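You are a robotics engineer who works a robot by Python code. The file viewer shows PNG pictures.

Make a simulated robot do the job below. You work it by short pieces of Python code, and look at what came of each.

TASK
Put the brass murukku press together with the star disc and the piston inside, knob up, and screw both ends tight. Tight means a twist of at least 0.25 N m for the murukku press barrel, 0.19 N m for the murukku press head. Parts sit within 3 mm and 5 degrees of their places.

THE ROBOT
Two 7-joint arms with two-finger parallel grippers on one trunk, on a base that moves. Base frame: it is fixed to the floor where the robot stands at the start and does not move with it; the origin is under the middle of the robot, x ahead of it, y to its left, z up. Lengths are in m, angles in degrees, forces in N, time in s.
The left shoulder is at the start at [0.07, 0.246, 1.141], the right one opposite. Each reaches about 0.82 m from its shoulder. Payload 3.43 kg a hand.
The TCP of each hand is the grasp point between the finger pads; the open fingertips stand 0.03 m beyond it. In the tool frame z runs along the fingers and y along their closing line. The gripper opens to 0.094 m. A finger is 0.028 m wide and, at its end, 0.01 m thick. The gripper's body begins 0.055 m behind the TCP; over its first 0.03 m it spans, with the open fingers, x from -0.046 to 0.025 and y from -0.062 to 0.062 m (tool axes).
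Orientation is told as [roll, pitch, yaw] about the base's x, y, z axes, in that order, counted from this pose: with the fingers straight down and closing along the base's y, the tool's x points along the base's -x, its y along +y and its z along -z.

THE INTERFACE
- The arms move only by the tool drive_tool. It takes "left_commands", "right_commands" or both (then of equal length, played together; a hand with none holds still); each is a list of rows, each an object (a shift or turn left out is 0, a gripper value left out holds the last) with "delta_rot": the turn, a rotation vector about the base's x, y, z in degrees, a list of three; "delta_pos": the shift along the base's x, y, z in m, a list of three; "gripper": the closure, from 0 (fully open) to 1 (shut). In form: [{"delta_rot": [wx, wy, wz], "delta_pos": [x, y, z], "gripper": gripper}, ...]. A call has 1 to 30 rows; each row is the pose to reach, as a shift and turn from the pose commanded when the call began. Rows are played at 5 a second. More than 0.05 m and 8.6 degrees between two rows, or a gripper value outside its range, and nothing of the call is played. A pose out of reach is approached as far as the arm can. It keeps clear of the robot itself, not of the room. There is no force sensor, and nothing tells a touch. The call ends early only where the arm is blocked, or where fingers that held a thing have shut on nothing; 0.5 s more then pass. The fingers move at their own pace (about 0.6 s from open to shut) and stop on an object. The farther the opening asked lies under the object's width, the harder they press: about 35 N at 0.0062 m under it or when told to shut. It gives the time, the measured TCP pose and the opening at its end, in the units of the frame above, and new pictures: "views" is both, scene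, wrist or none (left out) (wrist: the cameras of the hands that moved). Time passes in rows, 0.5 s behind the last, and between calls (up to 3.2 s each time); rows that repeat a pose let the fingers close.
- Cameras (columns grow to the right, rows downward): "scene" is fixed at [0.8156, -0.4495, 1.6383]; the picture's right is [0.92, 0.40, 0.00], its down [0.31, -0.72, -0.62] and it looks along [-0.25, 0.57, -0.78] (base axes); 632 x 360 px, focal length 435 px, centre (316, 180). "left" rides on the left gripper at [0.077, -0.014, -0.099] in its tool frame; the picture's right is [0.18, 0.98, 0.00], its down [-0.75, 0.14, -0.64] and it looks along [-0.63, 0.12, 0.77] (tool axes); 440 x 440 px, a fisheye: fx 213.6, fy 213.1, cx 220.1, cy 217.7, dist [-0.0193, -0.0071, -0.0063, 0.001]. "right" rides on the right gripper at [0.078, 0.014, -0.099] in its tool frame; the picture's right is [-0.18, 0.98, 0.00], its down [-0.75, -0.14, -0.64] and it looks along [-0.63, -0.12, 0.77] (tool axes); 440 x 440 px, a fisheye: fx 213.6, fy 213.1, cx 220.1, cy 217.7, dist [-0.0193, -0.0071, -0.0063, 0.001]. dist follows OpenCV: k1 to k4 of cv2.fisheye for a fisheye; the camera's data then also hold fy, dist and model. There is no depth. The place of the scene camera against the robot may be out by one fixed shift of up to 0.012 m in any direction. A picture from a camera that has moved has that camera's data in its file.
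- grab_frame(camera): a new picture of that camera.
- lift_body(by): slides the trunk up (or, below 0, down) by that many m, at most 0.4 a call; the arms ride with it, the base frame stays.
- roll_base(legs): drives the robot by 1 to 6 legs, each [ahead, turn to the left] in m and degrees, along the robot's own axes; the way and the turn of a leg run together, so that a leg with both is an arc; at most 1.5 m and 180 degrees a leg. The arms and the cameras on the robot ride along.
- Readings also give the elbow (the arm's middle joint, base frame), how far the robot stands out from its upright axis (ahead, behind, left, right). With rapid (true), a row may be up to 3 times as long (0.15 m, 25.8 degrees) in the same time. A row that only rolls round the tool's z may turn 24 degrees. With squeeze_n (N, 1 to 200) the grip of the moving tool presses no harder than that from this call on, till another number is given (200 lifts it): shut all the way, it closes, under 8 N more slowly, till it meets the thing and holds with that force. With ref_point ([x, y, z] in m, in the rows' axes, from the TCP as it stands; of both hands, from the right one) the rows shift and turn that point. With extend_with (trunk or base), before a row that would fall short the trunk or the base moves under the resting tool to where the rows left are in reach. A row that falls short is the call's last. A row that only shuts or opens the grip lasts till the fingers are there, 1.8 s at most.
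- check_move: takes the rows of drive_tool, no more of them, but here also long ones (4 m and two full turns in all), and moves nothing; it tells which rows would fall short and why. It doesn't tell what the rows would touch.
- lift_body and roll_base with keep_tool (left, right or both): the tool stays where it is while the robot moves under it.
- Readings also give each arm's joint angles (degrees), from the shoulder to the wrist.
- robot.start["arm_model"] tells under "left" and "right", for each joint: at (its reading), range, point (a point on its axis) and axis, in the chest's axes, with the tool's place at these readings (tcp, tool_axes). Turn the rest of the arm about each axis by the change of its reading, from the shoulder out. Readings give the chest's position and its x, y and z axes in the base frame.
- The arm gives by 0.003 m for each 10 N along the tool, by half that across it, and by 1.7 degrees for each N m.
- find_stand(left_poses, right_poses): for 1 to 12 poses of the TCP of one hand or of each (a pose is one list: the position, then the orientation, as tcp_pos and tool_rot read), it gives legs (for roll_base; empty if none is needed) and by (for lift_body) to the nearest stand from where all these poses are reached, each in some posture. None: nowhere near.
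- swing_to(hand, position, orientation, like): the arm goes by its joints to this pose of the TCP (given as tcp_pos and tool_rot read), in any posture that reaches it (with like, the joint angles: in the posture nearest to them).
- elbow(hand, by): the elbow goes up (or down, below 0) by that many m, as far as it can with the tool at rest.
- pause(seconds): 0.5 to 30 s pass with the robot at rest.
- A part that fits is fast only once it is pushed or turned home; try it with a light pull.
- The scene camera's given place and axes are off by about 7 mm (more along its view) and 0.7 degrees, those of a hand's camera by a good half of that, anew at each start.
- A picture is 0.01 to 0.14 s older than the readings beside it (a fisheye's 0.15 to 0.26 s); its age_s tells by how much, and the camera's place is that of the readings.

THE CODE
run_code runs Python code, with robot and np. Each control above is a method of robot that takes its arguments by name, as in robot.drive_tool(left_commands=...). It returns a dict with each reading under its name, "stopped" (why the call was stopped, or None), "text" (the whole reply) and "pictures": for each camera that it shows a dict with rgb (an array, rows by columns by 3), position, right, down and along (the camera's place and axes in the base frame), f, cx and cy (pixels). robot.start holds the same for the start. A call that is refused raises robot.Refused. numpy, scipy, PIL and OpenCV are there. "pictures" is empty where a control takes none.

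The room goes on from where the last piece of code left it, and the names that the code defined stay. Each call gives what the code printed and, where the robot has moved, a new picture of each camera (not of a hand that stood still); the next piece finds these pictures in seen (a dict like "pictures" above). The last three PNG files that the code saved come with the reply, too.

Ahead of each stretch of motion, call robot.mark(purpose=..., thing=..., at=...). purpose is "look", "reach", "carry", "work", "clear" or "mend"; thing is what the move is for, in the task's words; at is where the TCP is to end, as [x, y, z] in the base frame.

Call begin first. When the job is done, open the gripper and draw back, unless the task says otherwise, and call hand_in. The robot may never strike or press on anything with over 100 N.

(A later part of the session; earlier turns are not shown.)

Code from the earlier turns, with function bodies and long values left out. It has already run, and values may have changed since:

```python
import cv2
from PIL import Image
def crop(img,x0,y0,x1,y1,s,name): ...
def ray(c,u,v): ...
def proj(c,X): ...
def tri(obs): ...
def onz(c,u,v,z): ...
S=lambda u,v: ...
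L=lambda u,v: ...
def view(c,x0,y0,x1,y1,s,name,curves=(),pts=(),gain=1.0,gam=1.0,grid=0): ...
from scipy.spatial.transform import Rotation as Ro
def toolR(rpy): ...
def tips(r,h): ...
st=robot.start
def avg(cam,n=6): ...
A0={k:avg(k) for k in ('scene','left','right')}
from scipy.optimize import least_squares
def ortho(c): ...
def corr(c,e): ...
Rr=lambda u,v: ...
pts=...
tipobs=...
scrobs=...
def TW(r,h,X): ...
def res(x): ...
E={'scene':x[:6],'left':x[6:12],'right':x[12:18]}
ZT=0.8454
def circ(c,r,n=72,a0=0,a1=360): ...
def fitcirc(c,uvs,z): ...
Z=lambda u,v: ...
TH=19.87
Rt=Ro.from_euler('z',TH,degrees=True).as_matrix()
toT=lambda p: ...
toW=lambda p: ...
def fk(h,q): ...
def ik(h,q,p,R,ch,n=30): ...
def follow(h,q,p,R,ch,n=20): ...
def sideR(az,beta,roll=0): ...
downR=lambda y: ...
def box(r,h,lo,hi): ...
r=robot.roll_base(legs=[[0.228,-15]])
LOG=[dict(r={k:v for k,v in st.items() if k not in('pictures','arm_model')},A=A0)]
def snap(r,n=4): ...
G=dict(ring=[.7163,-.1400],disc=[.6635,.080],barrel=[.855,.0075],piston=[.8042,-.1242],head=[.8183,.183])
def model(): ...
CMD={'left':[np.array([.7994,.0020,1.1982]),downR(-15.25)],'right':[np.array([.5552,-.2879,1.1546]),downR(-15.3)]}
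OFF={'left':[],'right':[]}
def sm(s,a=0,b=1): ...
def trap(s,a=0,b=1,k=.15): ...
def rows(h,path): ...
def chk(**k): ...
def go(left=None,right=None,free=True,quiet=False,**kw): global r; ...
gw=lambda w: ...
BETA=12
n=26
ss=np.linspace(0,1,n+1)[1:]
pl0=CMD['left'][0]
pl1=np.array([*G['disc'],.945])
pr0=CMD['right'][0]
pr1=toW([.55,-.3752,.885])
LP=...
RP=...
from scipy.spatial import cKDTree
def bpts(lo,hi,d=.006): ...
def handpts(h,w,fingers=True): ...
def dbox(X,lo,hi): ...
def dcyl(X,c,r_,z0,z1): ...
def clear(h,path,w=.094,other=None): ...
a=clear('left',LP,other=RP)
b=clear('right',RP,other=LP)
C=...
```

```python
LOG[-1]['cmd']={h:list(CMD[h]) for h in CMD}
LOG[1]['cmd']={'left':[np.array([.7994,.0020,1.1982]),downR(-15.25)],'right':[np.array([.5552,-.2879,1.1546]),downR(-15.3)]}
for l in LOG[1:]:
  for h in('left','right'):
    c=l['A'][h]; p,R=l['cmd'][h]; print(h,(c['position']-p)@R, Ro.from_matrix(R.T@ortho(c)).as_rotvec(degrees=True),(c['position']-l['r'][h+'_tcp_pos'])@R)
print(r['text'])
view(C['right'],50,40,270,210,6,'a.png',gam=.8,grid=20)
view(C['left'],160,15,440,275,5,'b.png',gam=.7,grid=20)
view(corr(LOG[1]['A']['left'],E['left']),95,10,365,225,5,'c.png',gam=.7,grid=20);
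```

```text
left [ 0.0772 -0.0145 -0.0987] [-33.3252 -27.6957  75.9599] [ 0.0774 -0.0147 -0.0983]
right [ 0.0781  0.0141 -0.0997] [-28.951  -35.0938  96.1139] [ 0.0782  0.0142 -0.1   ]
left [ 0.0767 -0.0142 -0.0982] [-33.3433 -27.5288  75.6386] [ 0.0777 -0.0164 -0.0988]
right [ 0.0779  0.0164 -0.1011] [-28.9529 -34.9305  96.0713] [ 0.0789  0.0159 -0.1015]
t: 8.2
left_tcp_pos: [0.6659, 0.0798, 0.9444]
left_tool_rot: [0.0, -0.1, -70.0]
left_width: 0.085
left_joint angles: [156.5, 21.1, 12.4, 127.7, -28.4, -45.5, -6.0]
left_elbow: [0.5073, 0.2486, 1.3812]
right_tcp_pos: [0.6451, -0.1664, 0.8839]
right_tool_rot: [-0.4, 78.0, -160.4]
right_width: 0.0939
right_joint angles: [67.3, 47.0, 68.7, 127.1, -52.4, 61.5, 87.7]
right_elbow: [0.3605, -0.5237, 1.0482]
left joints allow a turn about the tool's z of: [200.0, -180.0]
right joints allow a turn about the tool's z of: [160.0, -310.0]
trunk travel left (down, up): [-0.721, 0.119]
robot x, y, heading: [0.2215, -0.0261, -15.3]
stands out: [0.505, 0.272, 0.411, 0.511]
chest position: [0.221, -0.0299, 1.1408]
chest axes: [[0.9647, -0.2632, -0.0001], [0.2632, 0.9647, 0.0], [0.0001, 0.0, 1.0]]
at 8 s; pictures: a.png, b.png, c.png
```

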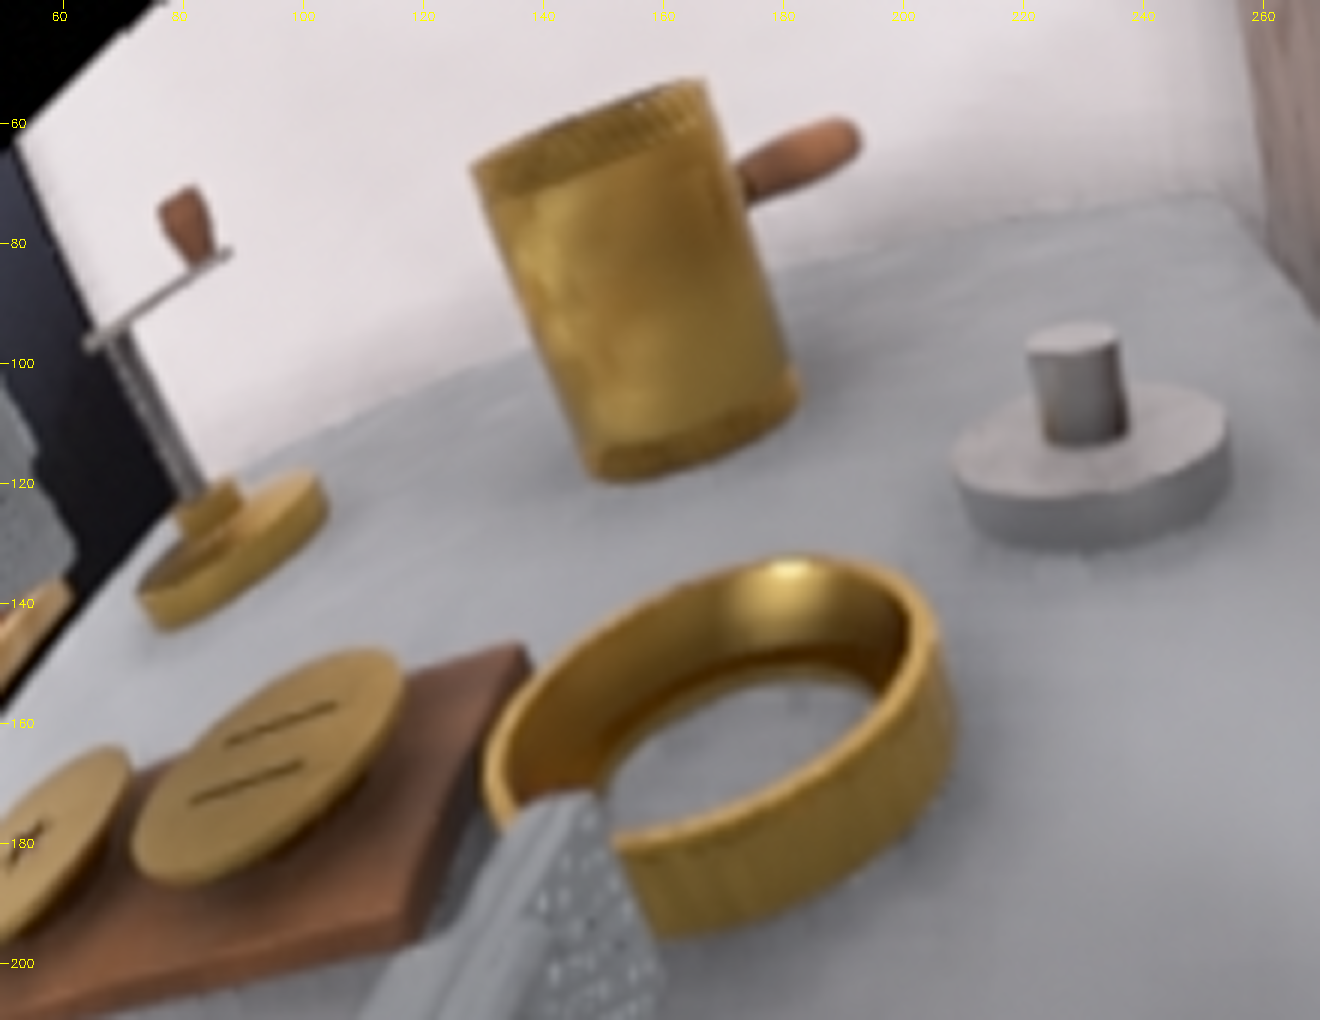

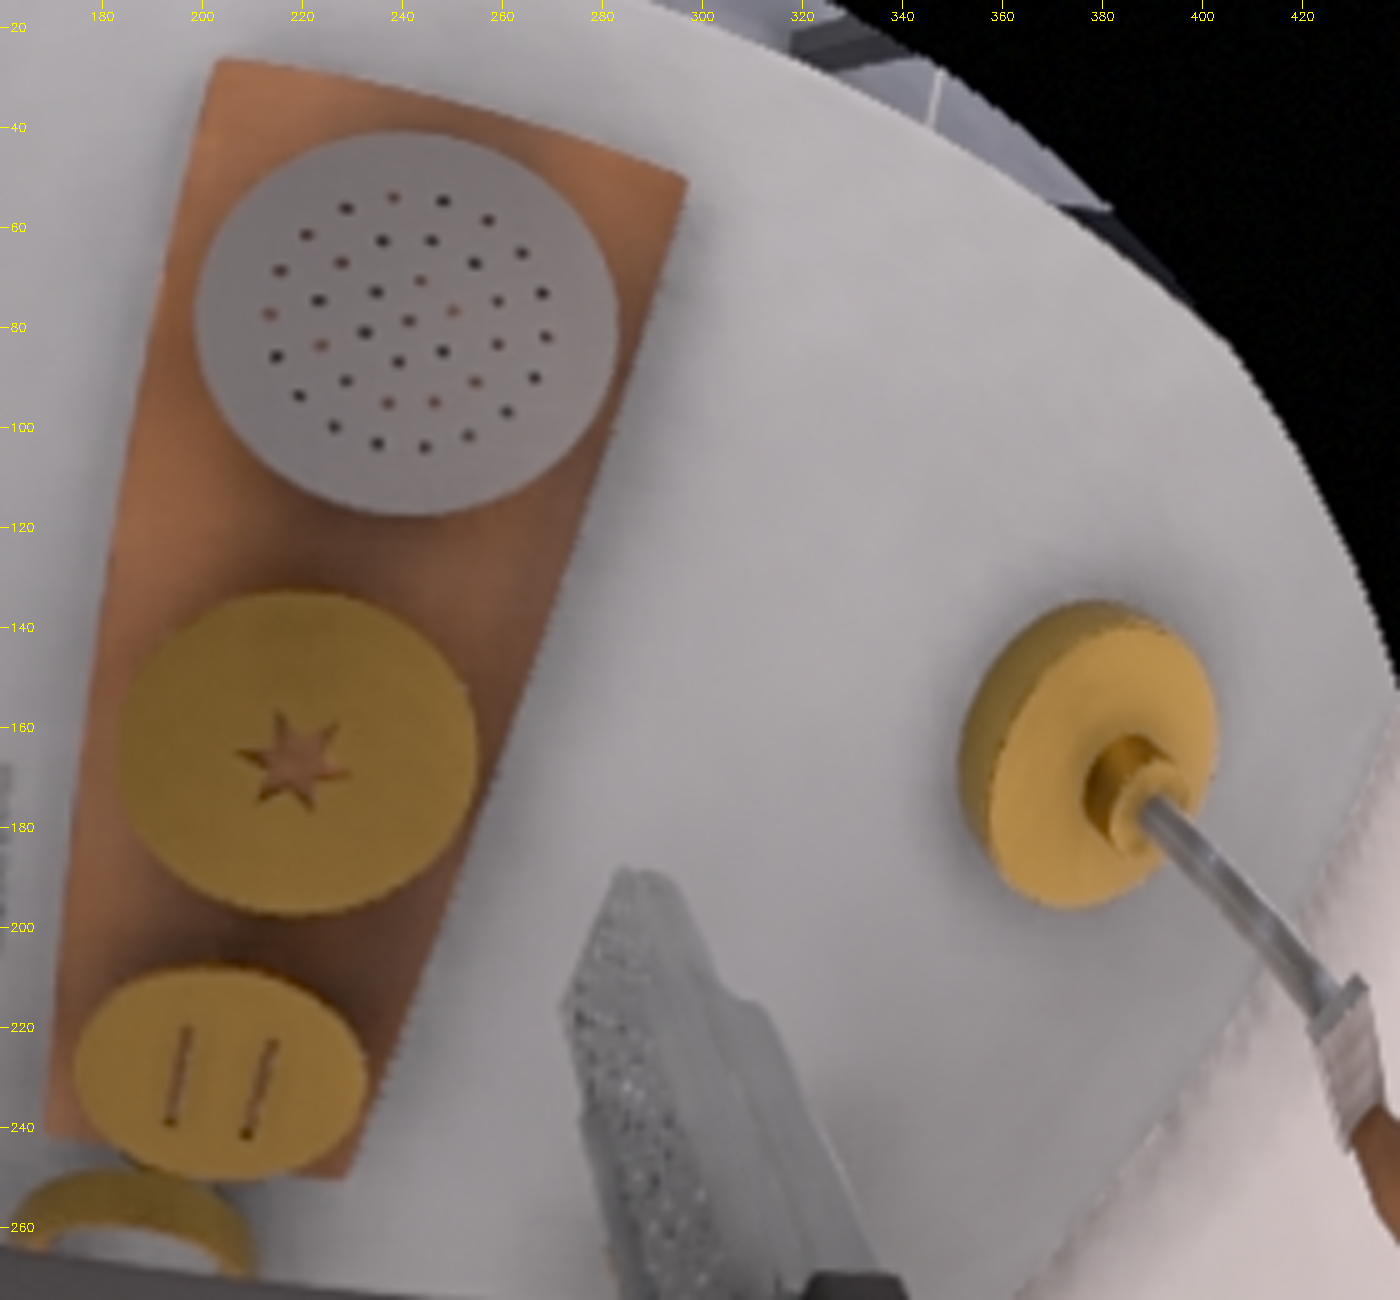

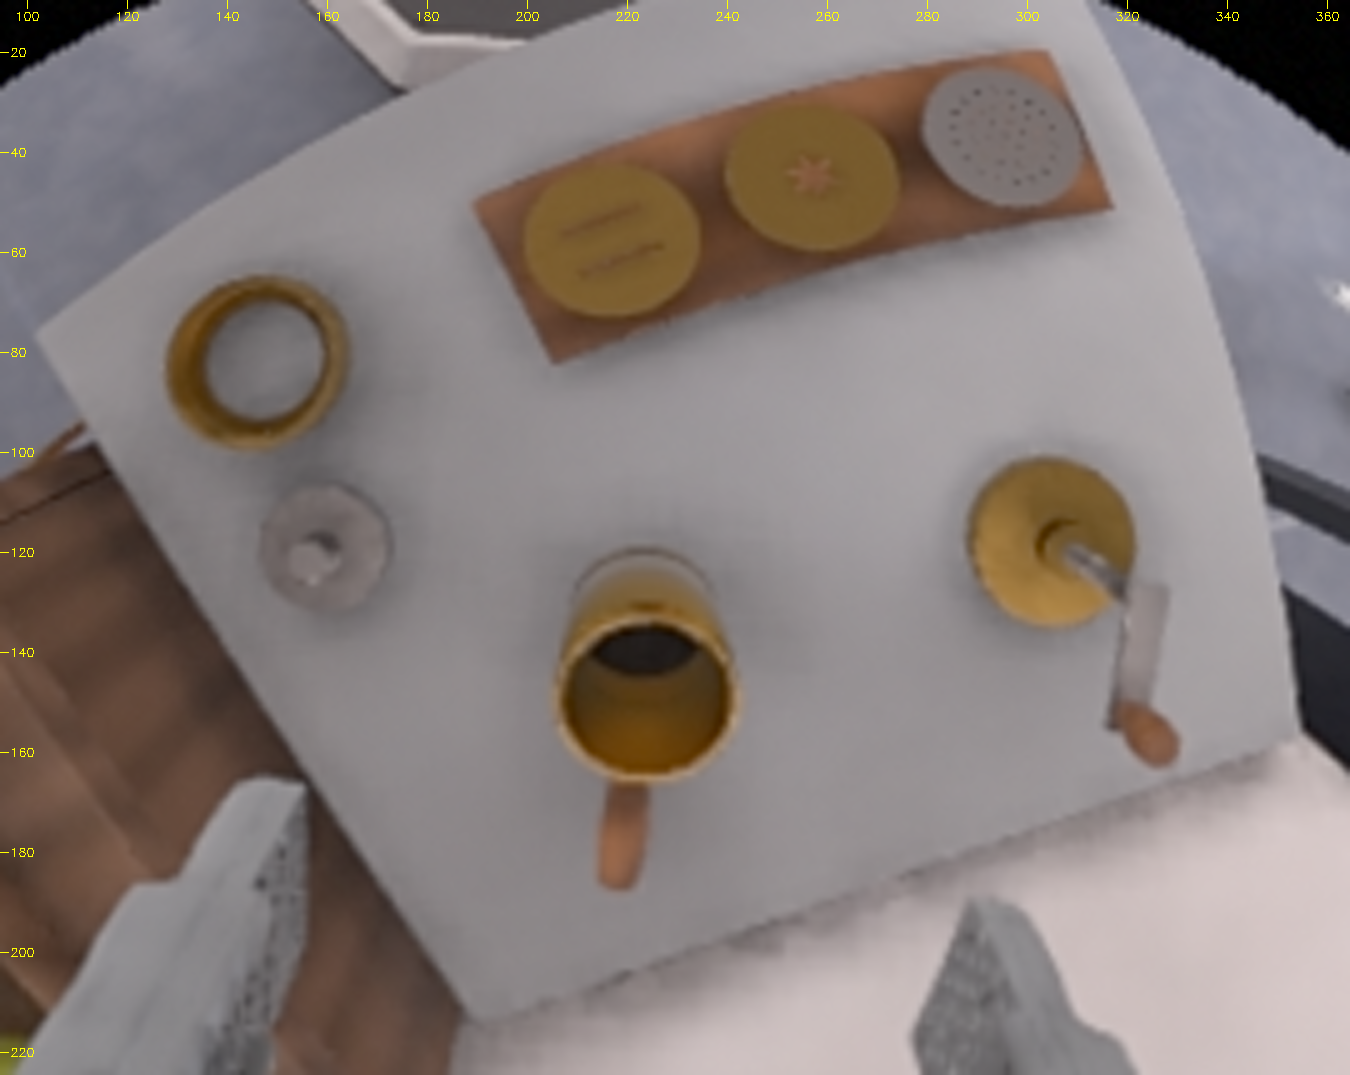

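```python
from scipy.ndimage import map_coordinates
from scipy.sparse import lil_matrix
MNT={}
for h,p in(('left',[.077,-.014,-.099]),('right',[.078,.014,-.099])):
    MNT[h]=(np.array(p),Ro.from_matrix([toolR(l['r'][h+'_tool_rot']).T@ortho(l['A'][h]) for l in LOG]).mean().as_matrix())
rv=lambda w:cv2.Rodrigues(np.asarray(w,float))[0]
V=dict(Es=E['scene'].copy(),Eleft=E['left'].copy(),Eright=E['right'].copy(),oleft=np.zeros(6),oright=np.zeros(6),scr=np.array([.0252,.0379,-.0635,.0208]),
 zt=[ZT],tab=[.5465,.976,-.46,.008,np.radians(TH)],rack=[.5879,.183,.663,.2079,.6645,-.0475,.74,-.022,.01],disc=[.6635,.080],sieve=[.6386,.1558],slot=[.6888,.004],dd=[.0325,.026],
 ring0=[.7163,-.14],ring=[.706,-.091],rd=[.0382,.034,.027,.021,.002],barrel=[.855,.0075],bd=[.033,.0293,.1],piston=[.8042,-.1242],pd=[.0284,.012,.0085,.037],head=[.8183,.183],hd=[.0384,.016,.012,.032,.105],cknob=[.86,.178,.136])
V={k:np.array(v,float) for k,v in V.items()}
def tpose(V,i,h):
    rr=LOG[i]['r']; e=V[f'p{i}{h}']
    if h+'R' not in LOG[i]: LOG[i][h+'R']=toolR(rr[h+'_tool_rot'])
    return np.array(rr[h+'_tcp_pos'])+e[:3],rv(e[3:])@LOG[i][h+'R']
def cam(V,i,h):
    c=LOG[i]['A'][h]
    if h=='scene': return corr(c,V['Es'])
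    p,R=tpose(V,i,h); e=V['E'+h]; Rc=R@MNT[h][1]; d=dict(c); d['position']=p+R@MNT[h][0]+Rc@e[:3]; d['right'],d['down'],d['along']=(Rc@rv(e[3:])).T; return d
TERMS=[]
def addpose(i,h,free=True):
    V[f'p{i}{h}']=np.zeros(6); c=LOG[i]['A'][h]; Rc=ortho(c)
    def f(V):
        p,R=tpose(V,i,h); e=V[f'p{i}{h}']
        o=[e[:3]/.0008,e[3:]/.0016,(p+R@MNT[h][0]-c['position'])/.0009,cv2.Rodrigues(R@MNT[h][1]@Rc.T)[0].ravel()/.002]
        if free and 'cmd' in LOG[i]:
            pc,Rcm=LOG[i]['cmd'][h]; o+=[(p-pc-V['o'+h][:3])/.0004,(Ro.from_matrix(R@Rcm.T).as_rotvec()-Rcm@V['o'+h][3:])/.0015]
        return np.concatenate(o)
    TERMS.append((f'pose{i}{h}',f))
for i in range(3):
    for h in('left','right'): addpose(i,h)
TERMS.append(('prior',lambda V:np.r_[V['Es'][:3]/[.01,.01,.02],V['Es'][3:]/.01,V['Eleft'][:3]/.005,V['Eleft'][3:]/.007,V['Eright'][:3]/.005,V['Eright'][3:]/.007,V['oleft']/.002,V['oright']/.002]))
def toolcam(V,h):
    e=V['E'+h]; Rc=MNT[h][1]; d=dict(LOG[0]['A'][h]); d['position']=MNT[h][0]+Rc@e[:3]; d['right'],d['down'],d['along']=(Rc@rv(e[3:])).T; return d
TIP=np.array([[.014,-.047,.03],[-.014,-.047,.03],[.014,.047,.03],[-.014,.047,.03]])
for h in('left','right'):
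    TERMS.append(('tips'+h,lambda V,h=h:(proj(toolcam(V,h),TIP)-tipobs[h]).ravel()/.8))
    TERMS.append(('scr'+h,lambda V,h=h:(proj(toolcam(V,h),np.array([[V['scr'][0],y,V['scr'][2]] for y in(-V['scr'][1],-V['scr'][3],V['scr'][3],V['scr'][1])]))-scrobs[h]).ravel()/2))
def tw(V,i,h,X): p,R=tpose(V,i,h); return p+np.atleast_2d(X)@R.T
T2=TIP-[[0,.008,0]]*np.array([[1],[1],[0],[0]])
TERMS.append(('stl',lambda V:(proj(cam(V,0,'scene'),tw(V,0,'left',T2))-[(299.8,49),(315,52.6),(323,17),(337.6,20.2)]).ravel()/1.2))
TERMS.append(('str',lambda V:(proj(cam(V,0,'scene'),tw(V,0,'right',T2))-[(94,186),(110.6,191.6),(139.6,135.2),(156,140)]).ravel()/1.5))
def Pz(V,k,z): return np.array([V[k][0],V[k][1],V['zt'][0]+z])
def tc(V,a,b): t=V['tab']; return rv([0,0,t[4]])@np.array([t[a],t[b],V['zt'][0]])
PT=dict(tc1=lambda V:tc(V,0,3),tc2=lambda V:tc(V,1,3),tc3=lambda V:tc(V,0,2),tc4=lambda V:tc(V,1,2),
 star=lambda V:Pz(V,'disc',V['dd'][1]),sieve=lambda V:Pz(V,'sieve',V['dd'][1]),slot=lambda V:Pz(V,'slot',V['dd'][1]),pknob=lambda V:Pz(V,'piston',V['pd'][3]),cknob=lambda V:Pz(V,'cknob',V['cknob'][2]),hub=lambda V:Pz(V,'head',V['hd'][3]),rodtop=lambda V:Pz(V,'head',V['hd'][4]),ringtop=lambda V:Pz(V,'ring0',V['rd'][3]))
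for j in range(4): PT[f'rack{j+1}']=lambda V,j=j:np.array([V['rack'][2*j],V['rack'][2*j+1],V['zt'][0]+V['rack'][8]])
CI={}
for k in('disc','sieve','slot'): CI[k]=lambda V,k=k:(Pz(V,k,V['dd'][1]-.0007),V['dd'][0])
def ringdefs(k):
    CI[k+'_to']=lambda V:(Pz(V,k,V['rd'][3]-.001),V['rd'][0]); CI[k+'_ti']=lambda V:(Pz(V,k,V['rd'][3]),V['rd'][1]); CI[k+'_b']=lambda V:(Pz(V,k,.001),V['rd'][0]); CI[k+'_lip']=lambda V:(Pz(V,k,0),V['rd'][2])
ringdefs('ring0');ringdefs('ring')
CI.update(b_b=lambda V:(Pz(V,'barrel',.0005),V['bd'][0]),b_to=lambda V:(Pz(V,'barrel',V['bd'][2]),V['bd'][0]),b_ti=lambda V:(Pz(V,'barrel',V['bd'][2]),V['bd'][1]),
 p_b=lambda V:(Pz(V,'piston',.0005),V['pd'][0]),p_t=lambda V:(Pz(V,'piston',V['pd'][1]),V['pd'][0]),p_k=lambda V:(Pz(V,'piston',V['pd'][3]),V['pd'][2]),p_kb=lambda V:(Pz(V,'piston',V['pd'][1]),V['pd'][2]),
 h_b=lambda V:(Pz(V,'head',.0005),V['hd'][0]),h_t=lambda V:(Pz(V,'head',V['hd'][1]),V['hd'][0]),h_hub=lambda V:(Pz(V,'head',V['hd'][3]),V['hd'][2]))
def addpt(i,h,n,uv,sg=.6): TERMS.append((f'{i}{h}:{n}',lambda V:(proj(cam(V,i,h),PT[n](V))[0]-uv)/sg))
def cpts(V,n):
    o=CI[n](V)
    return circ(o[0],o[1],120) if len(o)==2 else o[0]+circ([0,0,0],o[1],120)@o[2].T
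def cdist(Q,uv):
    M=(Q[1:]+Q[:-1])/2; j=((uv[:,None]-M[None])**2).sum(2).argmin(1); t=Q[j+1]-Q[j]; t/=np.linalg.norm(t,axis=1)[:,None]; nn=np.c_[t[:,1],-t[:,0]]
    return ((uv-M[j])*nn).sum(1),nn
def snapedge(img,uv,nn,rg=1.0):
    out=[]; t=np.arange(-rg,rg+.01,.1)
    for p,n_ in zip(uv,nn):
        tg=np.array([-n_[1],n_[0]])
        f=lambda d:np.mean([[map_coordinates(img[...,c],(p+a*tg+(t+d)[:,None]*n_).T[::-1],order=1) for c in range(3)] for a in(-1,-.5,0,.5,1)],0)
        g=np.linalg.norm(f(.7)-f(-.7),axis=0); j=g.argmax(); out.append(p+n_*t[j] if 0<j<len(t)-1 else p)
    return np.array(out)
def addc(i,h,n,uvs,sg=.5,sn=True):
    uv=np.array(uvs,float)
    if sn: uv=snapedge(LOG[i]['A'][h]['rgb'],uv,cdist(proj(cam(V,i,h),cpts(V,n)),uv)[1])
    TERMS.append((f'{i}{h}:{n}',lambda V:cdist(proj(cam(V,i,h),cpts(V,n)),uv)[0]/sg))
def ZZ(x0,y0,s): return lambda *ps:[(x0+(u+.5)/s-.5,y0+(v+.5)/s-.5) for u,v in ps]
class Tr(dict):
    def __getitem__(s,k): s.used.add(k); return dict.__getitem__(s,k)
def solve(it=8,show=1.6):
    keys=list(V); off=dict(zip(keys,np.cumsum([0]+[len(V[k]) for k in keys]))); N=sum(len(V[k]) for k in keys)
    for _ in range(it):
        H=np.eye(N)*1e3; g=np.zeros(N); tot=0
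        for n,f in TERMS:
            t=Tr(V); t.used=set(); r0=f(t); J=[];ix=[]
            for k in t.used:
                for j in range(len(V[k])):
                    V[k][j]+=1e-6; J.append((f(V)-r0)/1e-6); V[k][j]-=1e-6; ix.append(off[k]+j)
            J=np.clip(np.array(J).T,-3e4,3e4); w=1/np.sqrt(1+(r0/1.5)**2); H[np.ix_(ix,ix)]+=J.T@(J*w[:,None]); g[ix]+=J.T@(r0*w); tot+=(r0**2*w).sum()
        d=-np.linalg.solve(H,g)
        for k in keys: V[k]+=d[off[k]:off[k]+len(V[k])]
    sd=np.sqrt(np.diag(np.linalg.inv(H))); global SD; SD={k:sd[off[k]:off[k]+len(V[k])] for k in keys}
    print('cost',tot,'step',abs(d).max())
    for n,f in TERMS:
        r0=f(V)
        if np.sqrt((r0**2).mean())>show: print(n,r0.round(1))
for n,d in pts.items():
    for h,uv in d.items(): addpt(0,h,n,uv,.7 if n not in('ringtop','cknob','rodtop','hub') else 1.5)
z=ZZ(400,140,8)
addc(0,'scene','b_b',z((86,975),(100,1030),(150,1082),(230,1110),(300,1105),(340,1072))); addc(0,'scene','b_ti',z((182,760),(210,692),(290,667),(390,700),(450,800),(420,875),(335,898),(230,850)))
addc(0,'scene','h_b',z((160,472),(215,502),(280,511),(350,492))); addc(0,'scene','h_t',z((140,302),(240,261),(385,345),(402,395)))
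z=ZZ(300,270,11)
addc(0,'scene','ring0_b',z((170,460),(250,553),(370,592),(500,550),(580,455))); addc(0,'scene','ring0_to',z((138,340),(165,225),(260,130),(370,106),(480,135),(575,225),(608,345))); addc(0,'scene','ring0_lip',z((207,370),(240,272),(370,213),(490,260),(532,375)))
addc(0,'scene','p_t',z((775,345),(890,295),(1020,340),(1090,475),(1050,585),(935,637),(810,592)))
z=ZZ(320,150,10)
addc(0,'scene','disc',z((133,465),(285,337),(443,470),(290,595),(400,372),(175,552))); addpt(0,'scene','rack4',z((465,1022))[0])
z=ZZ(95,10,5)
for n,p in dict(tc3=(33,335),tc4=(477,1024),tc2=(1303,738),rack1=(1047,50),rack2=(1113,208),rack3=(471,203),rack4=(554,364),star=(813,175),sieve=(1004,136),slot=(611,239),pknob=(313,565),rodtop=(1146,602)).items(): addpt(1,'left',n,z(p)[0])
addc(1,'left','ring0_to',z((166,372),(190,425),(245,451),(195,305),(260,275),(310,425))); addc(1,'left','ring0_b',z((351,355),(330,305)))
addc(1,'left','disc',z((725,172),(810,103),(900,182),(820,251),(750,225),(880,228)))
addc(1,'left','b_ti',z((562,698),(590,645),(647,623),(705,645),(734,698),(708,752),(648,775),(587,752))); addc(1,'left','b_b',z((600,564),(645,548),(690,564)))
addc(1,'left','h_t',z((1055,628),(995,603),(1137,545),(1120,492)));addc(1,'left','h_b',z((985,482),(966,535),(1040,456)))
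z=ZZ(160,15,5)
for n,p in dict(rack1=(217,58),rack2=(689,179),rack3=(42,1133),rack4=(346,1178),star=(293,763),sieve=(409,321),slot=(219,1085),rodtop=(1341,1018)).items(): addpt(2,'left',n,z(p)[0],1.5 if n=='rodtop' else .6)
addc(2,'left','disc',z((115,750),(170,635),(298,588),(425,632),(479,755),(425,872),(298,914),(165,868)))
addc(2,'left','sieve',z((194,318),(255,185),(403,131),(555,185),(620,325),(560,462),(410,516),(255,458)))
addc(2,'left','slot',z((74,1070),(215,966),(367,1075),(230,1181),(120,992),(325,997)))
addc(2,'left','h_t',z((1068,909),(1010,882),(1217,725),(1195,650),(1135,882)));addc(2,'left','h_b',z((959,765),(985,675),(1040,617),(1095,600)))
addc(2,'left','h_hub',z((1108,820),(1125,778),(1160,760),(1188,795),(1135,856)))
addc(2,'left','ring_b',z((50,1182),(105,1168),(215,1197)))
z=ZZ(50,40,6)
for n,p in dict(rack4=(525,642),rack3=(403,910),rodtop=(112,330),cknob=(177,193)).items(): addpt(2,'right',n,z(p)[0],.8)
addc(2,'right','ring_to',z((484,770),(560,655),(680,580),(810,551),(900,578),(938,630)));addc(2,'right','ring_b',z((680,939),(780,914),(880,850),(940,775)))
addc(2,'right','ring_ti',z((503,770),(660,828),(760,792),(860,715),(908,630))); addc(2,'right','ring_lip',z((630,765),(710,703),(810,680)))
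addc(2,'right','slot',z((132,835),(185,884),(300,835),(405,685),(365,648),(240,705)));addc(2,'right','disc',z((108,746),(132,780),(75,880),(40,780)))
addc(2,'right','b_b',z((625,484),(700,468),(770,433)));addc(2,'right','b_to',z((520,138),(590,107),(660,84),(471,168),(706,81)))
addc(2,'right','p_b',z((1000,540),(1080,550),(1180,528)));addc(2,'right','p_t',z((951,462),(1000,412),(1180,386),(1228,420),(1060,497),(1160,475)))
addc(2,'right','p_k',z((1026,343),(1075,323),(1118,333)));addc(2,'right','p_kb',z((1047,439),(1085,446),(1127,432)))
addc(2,'right','h_b',z((170,631),(250,590),(320,530)));addc(2,'right','h_t',z((136,590),(305,470)));addc(2,'right','h_hub',z((174,514),(230,478)))
solve()
for k in V: print(k,V[k],(SD[k]*1000).round(1))
view(cam(V,2,'scene'),240,225,400,345,8,'a.png',[cpts(V,'ring_to')],gam=.8,grid=10);
```

```text
cost 151.41513380284897 step 1.3161841438371908e-07
2right:slot [-1.4  0.1 -4.6  0.4 -0.6 -1. ]
2right:disc [-0.7 -1.3 -3.8 -0.6]
Es [-0.0017  0.008   0.0319 -0.0092  0.0027  0.0051] [2.7 2.5 1.4 3.  3.1 1.9]
Eleft [-0.0002 -0.0051 -0.0016  0.0017 -0.0039 -0.0048] [0.4 0.4 0.6 1.8 2.2 1.8]
Eright [ 0.0006  0.0049  0.0089 -0.011   0.0002  0.0002] [0.4 0.4 0.6 2.2 1.9 2.1]
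oleft [ 0.0007  0.0001 -0.0003 -0.0003 -0.0011 -0.001 ] [0.5 0.5 0.5 1.1 1.1 1.2]
oright [-0.0005 -0.0008 -0.0002  0.0016 -0.001   0.0013] [0.5 0.5 0.5 1.2 1.2 1.1]
scr [ 0.0259  0.0375 -0.0643  0.0206] [1.3 1.  1.  0.6]
zt [0.8491] [0.6]
tab [ 0.5463  0.9722 -0.461   0.0061  0.3469] [1.  1.4 1.9 2.1 2.7]
rack [ 0.5879  0.181   0.6624  0.2058  0.664  -0.0489  0.7381 -0.0234  0.0084] [0.7 0.7 0.7 0.8 0.7 0.7 0.7 0.8 0.6]
disc [0.6632 0.0786] [0.5 0.5]
sieve [0.6382 0.1542] [0.6 0.5]
slot [0.6881 0.0032] [0.5 0.5]
dd [0.0323 0.0232] [0.1 0.4]
ring0 [ 0.7159 -0.1414] [0.7 0.6]
ring [ 0.7072 -0.0903] [0.7 0.6]
rd [0.0373 0.0342 0.0261 0.0208 0.002 ] [ 0.2  0.3  0.4  0.4 31.6]
barrel [0.8545 0.0034] [0.7 0.7]
bd [0.0331 0.029  0.0981] [0.4 0.2 0.5]
piston [ 0.8037 -0.1261] [0.8 0.6]
pd [0.028  0.0136 0.0087 0.0353] [0.3 0.5 0.3 0.7]
head [0.8172 0.1796] [0.7 0.7]
hd [0.0375 0.0142 0.0127 0.0309 0.1024] [0.3 0.8 0.4 0.6 1.1]
cknob [0.8594 0.176  0.1342] [2.1 2.4 1.8]
p0left [ 0.     -0.0004 -0.0005 -0.0012 -0.0009  0.0002] [0.5 0.5 0.6 1.2 1.2 1.2]
p0right [-0.0002  0.0003  0.0003  0.0003 -0.0001  0.0007] [0.6 0.5 0.6 1.2 1.2 1.2]
p1left [ 0.0002  0.     -0.0007  0.0005  0.0001 -0.0007] [0.4 0.4 0.4 1.  1.  1. ]
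p1right [-0.0004 -0.0005  0.0002  0.0001  0.0015  0.    ] [0.5 0.5 0.5 1.1 1.1 1.1]
p2left [-0.0015  0.0002  0.0003  0.0005 -0.0002  0.0004] [0.4 0.4 0.4 1.  1.  1. ]
p2right [-0.001  -0.0005  0.0008  0.0002  0.0006 -0.0004] [0.5 0.5 0.5 1.  1.  1. ]
at 8 s; pictures: a.png
```

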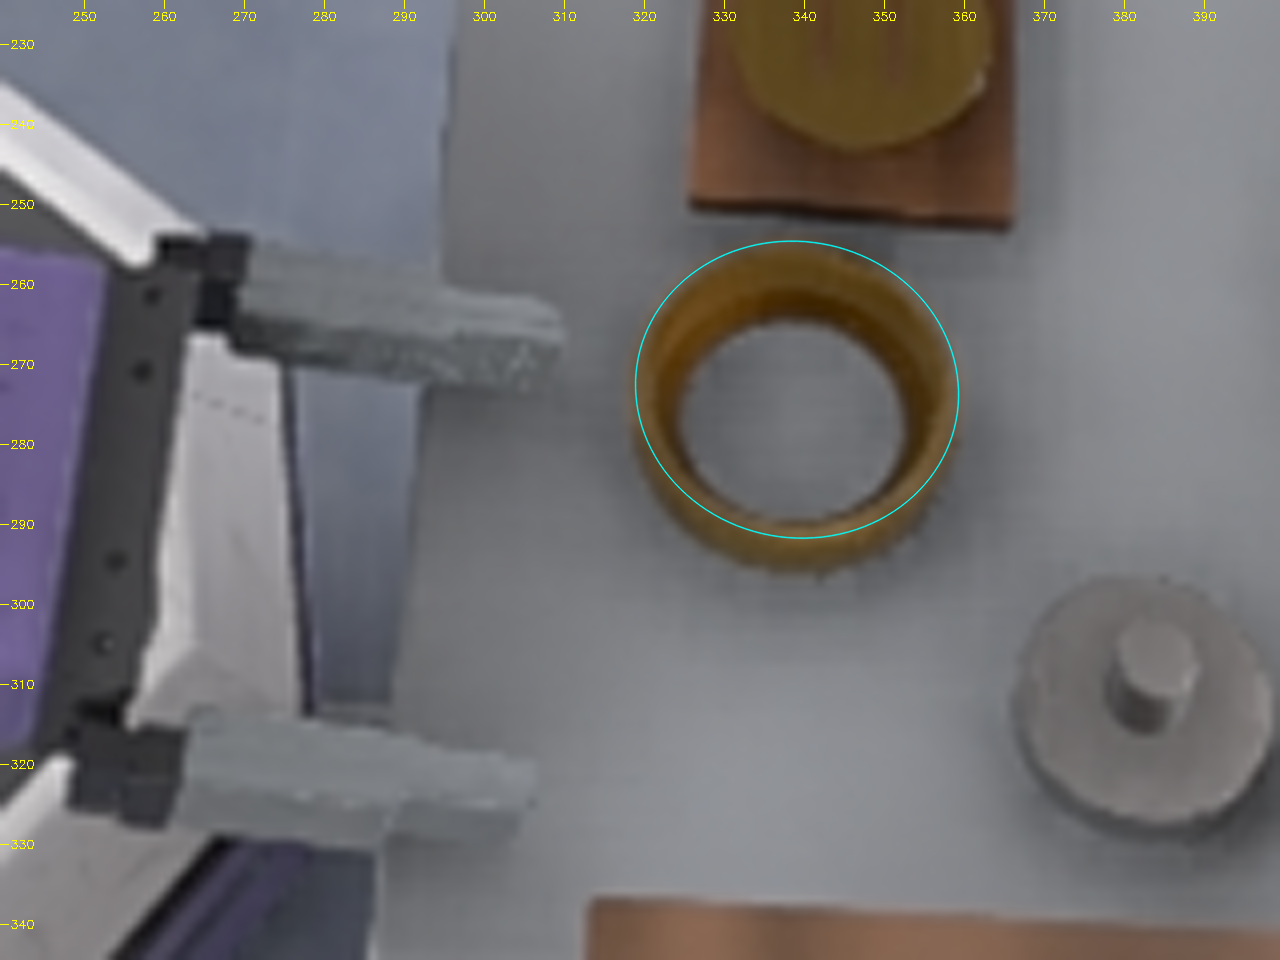

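```python
def sync():
    global ZT; ZT=V['zt'][0]
    for k in G: G[k]=list(V[k][:2])
sync()
def cm(h,p): return np.array(p,float)-V['o'+h][:3]
def line(h,p,R=None,n=6,g=None,start=None,f=sm):
    p0,Ra=start[:2] if start else CMD[h]; R=Ra if R is None else R; w=Ro.from_matrix(R@Ra.T).as_rotvec()
    return [(p0+(np.array(p)-p0)*f(s),rv(w*f(s))@Ra,g) for s in np.linspace(0,1,n+1)[1:]]
def snap(r,n=4,free=('left','right')):
    A={k:avg(k,n) for k in('scene','left','right')}
    LOG.append(dict(r={k:v for k,v in r.items() if k!='pictures'},A=A,cmd={h:list(CMD[h]) for h in CMD})); i=len(LOG)-1
    for h in('left','right'): addpose(i,h,h in free)
    for h in('left','right'):
        f=dict(TERMS)[f'pose{i}{h}']; V[f'p{i}{h}']=least_squares(lambda e:f({**V,f'p{i}{h}':e}),np.zeros(6),x_scale=.001).x
    return i
p=cm('left',[*V['disc'],ZT+V['dd'][1]-.0055+.03])
robot.mark(purpose='reach',thing='star disc',at=list(map(float,p)))
pa=line('left',p,n=6); pa.append((p,pa[-1][1],1.0))
go(pa,squeeze_n=15); i=snap(r)
view(cam(V,i,'left'),100,90,340,290,5,'a.png',[cpts(V,'disc')],gam=.7)
view(cam(V,i,'right'),0,100,160,250,6,'b.png',[cpts(V,'disc')],gam=.8);
```

```text
left [0.6629, 0.0786, 0.8953] err mm [ 0.4  0.  -1.8] deg [0.   0.   0.13] w 0.0637 q [148.4, 17.1, 11.3, 126.9, -34.0, -35.5, -5.8]
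right [0.6453, -0.1665, 0.884] err mm [ 0.5 -0.6 -1. ] deg [0.03 0.12 0.02] w 0.0939 q [67.4, 47.0, 68.7, 127.1, -52.3, 61.4, 87.7]
at 11 s; pictures: scene, left, a.png, b.png
```

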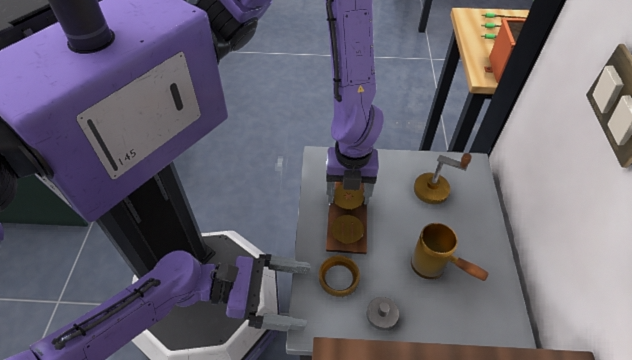

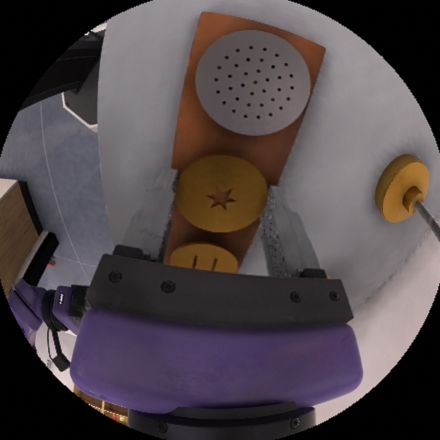

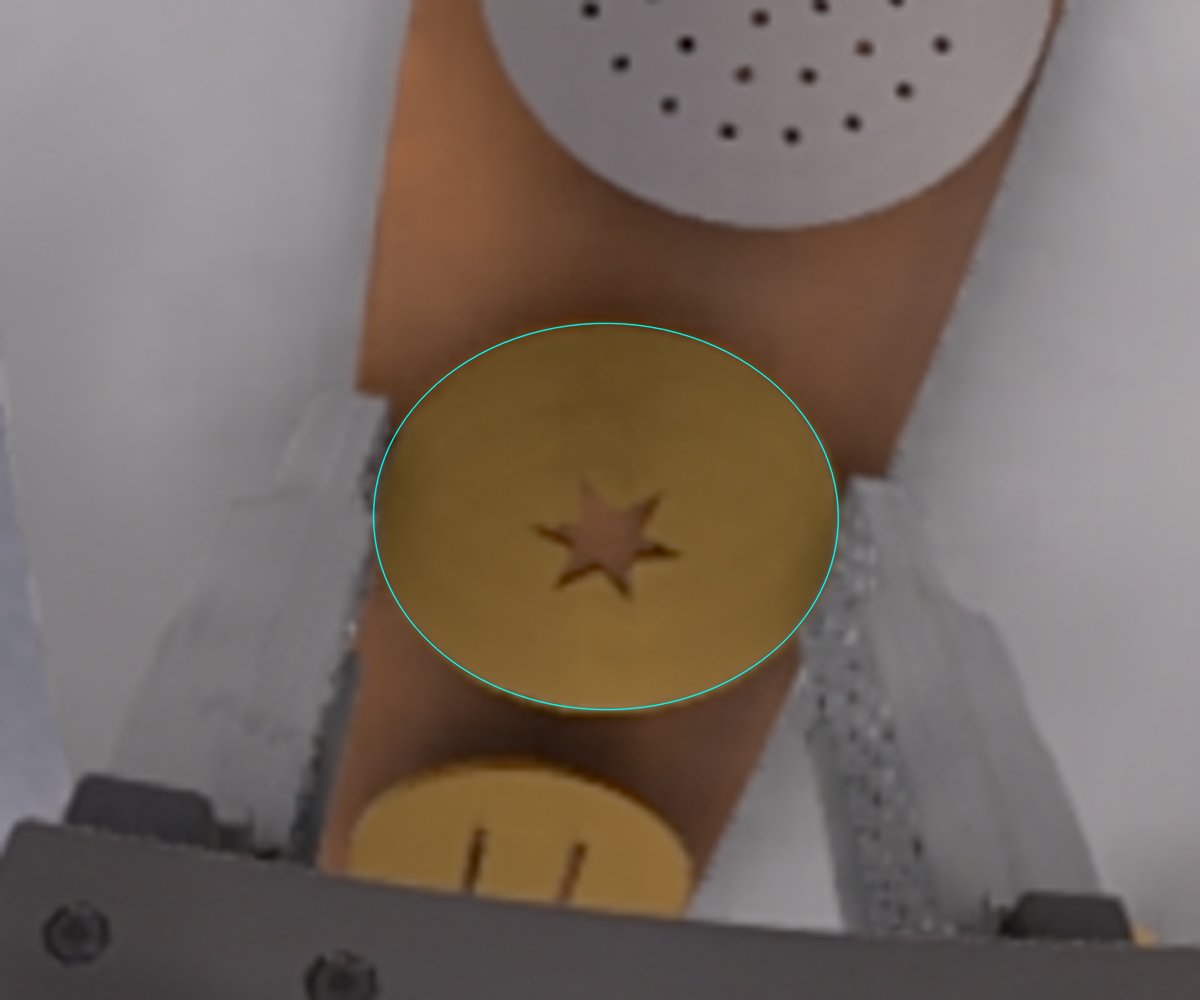

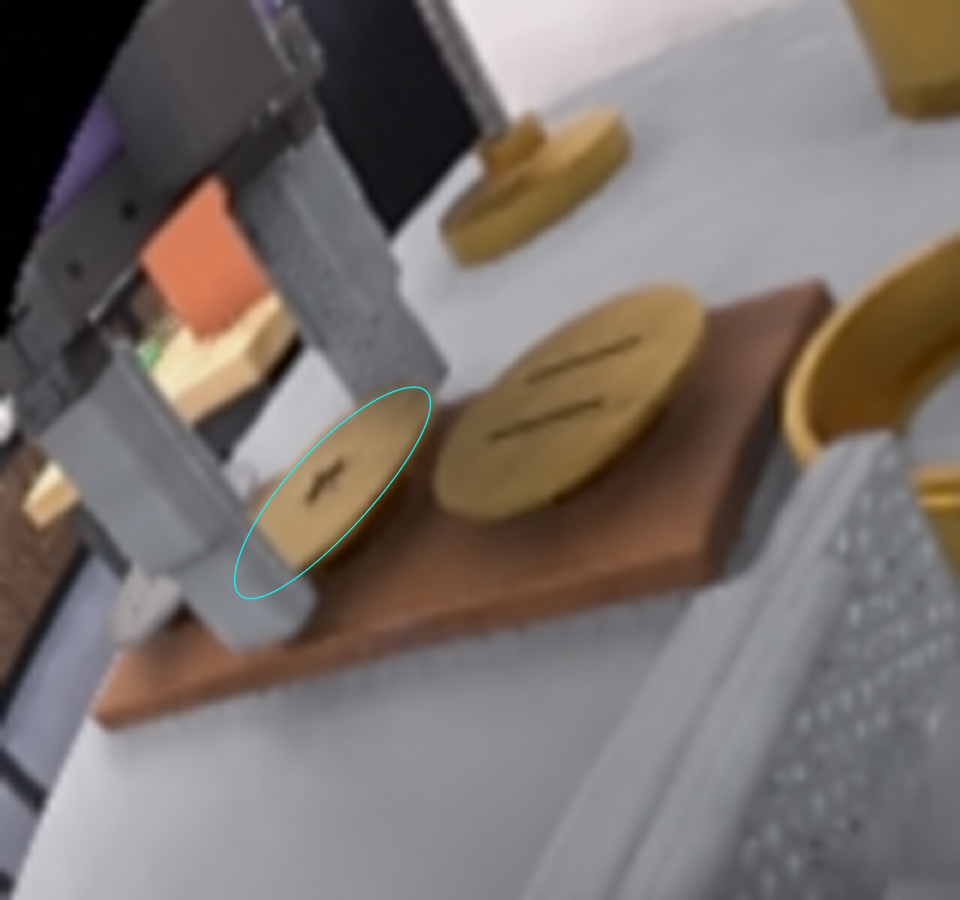

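```python
z=ZZ(100,90,5); addpt(3,'left','star',z((606,540))[0],1.0)
AZ=TH+12; BETA=18; RR=sideR(AZ,BETA)
def ringgrip():
    u=np.array([np.cos(np.radians(AZ)),np.sin(np.radians(AZ)),0])
    return np.array([*V['ring'],ZT+.006])+u*.006-RR@np.array([-.014,0,.03])
pg=ringgrip(); print(pg,toT(pg)); clear('right',[(pg,RR,None)],w=.084)
ps=pg-RR[:,2]*.07
n=14; ss=np.linspace(0,1,n+1)[1:]
p0=CMD['left'][0]; p1=cm('left',[*V['ring'],ZT+.021+.03+.010])
LP=[(np.r_[p0[:2]+(p1-p0)[:2]*sm(s,.12,.92),p0[2]+.035*sm(s,0,.3)+(p1[2]-p0[2]-.035)*sm(s,.68,1)],CMD['left'][1],None) for s in ss]
RP=line('right',cm('right',ps),RR,n,f=lambda s:sm(s,0,.55))
a=clear('left',LP[3:],.065,RP[3:]); b=clear('right',RP,other=LP)
chk(left=LP,right=RP);
```

```text
[ 0.6917 -0.0999  0.8777] [ 0.6166 -0.3291  0.8777]
right {'table': (0.0008, 0), 'rack': (0.0001, 0), 'ring': (0.0035, 0), 'piston': (0.0322, 0)}
left {'table': (0.0313, 10), 'rack': (0.0299, 0), 'ring': (0.0103, 10), 'piston': (0.0402, 10), 'other': (0.0195, 6)}
right {'table': (0.0165, 0), 'dresser': (0.0482, 0), 'rack': (0.0436, 4), 'ring': (0.0185, 0), 'other': (0.0054, 9)}
every row is in reach
at 11 s; pictures: scene
```

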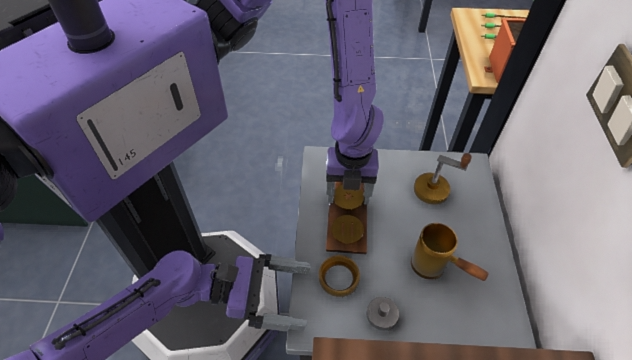

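```python
ps=pg-RR[:,2]*.075
RP=line('right',cm('right',ps),RR,n,f=lambda s:sm(s,0,.55))
robot.mark(purpose='carry',thing='star disc',at=[float(p1[0]),float(p1[1]),float(p1[2]-.009)])
go(LP,RP); i=snap(r)
V['hdisc']=np.array([0,0,.0245,0,0.])
def held(V,i,k,dz=0):
    p,R=tpose(V,i,'left'); e=V[k]; Ro_=R@rv([e[3],e[4],0]); return p+R@e[:3]+Ro_[:,2]*dz,Ro_
CI['hdisc']=lambda V:(held(V,4,'hdisc')[0],V['dd'][0],held(V,4,'hdisc')[1])
view(cam(V,i,'left'),140,110,300,260,7,'a.png',gam=.7)
view(cam(V,i,'right'),160,70,300,190,8,'b.png',gam=.8)
a=view(cam(V,i,'left'),140,110,300,260,4,None,[cpts(V,k) for k in('hdisc','ring_to','ring_b')],gam=.7)
b=view(cam(V,i,'right'),150,50,310,200,4,None,[cpts(V,k) for k in('hdisc','ring_to','ring_b')],gam=.8)
Image.fromarray(np.hstack([a,b])).save('c.png')
```

```text
left [0.7083, -0.0898, 0.9108] err mm [1.8 0.5 0.4] deg [0.   0.   0.03] w 0.0636 q [134.0, 0.1, 29.3, 98.3, -17.2, -51.1, 3.1]
right [0.6321, -0.1369, 0.9005] err mm [ 0.5 -0.1 -0.5] deg [0.08 0.17 0.01] w 0.0939 q [76.4, 47.4, 66.2, 130.5, -36.2, 47.4, 85.3]
at 14 s; pictures: scene, right, left, a.png, b.png, c.png
```

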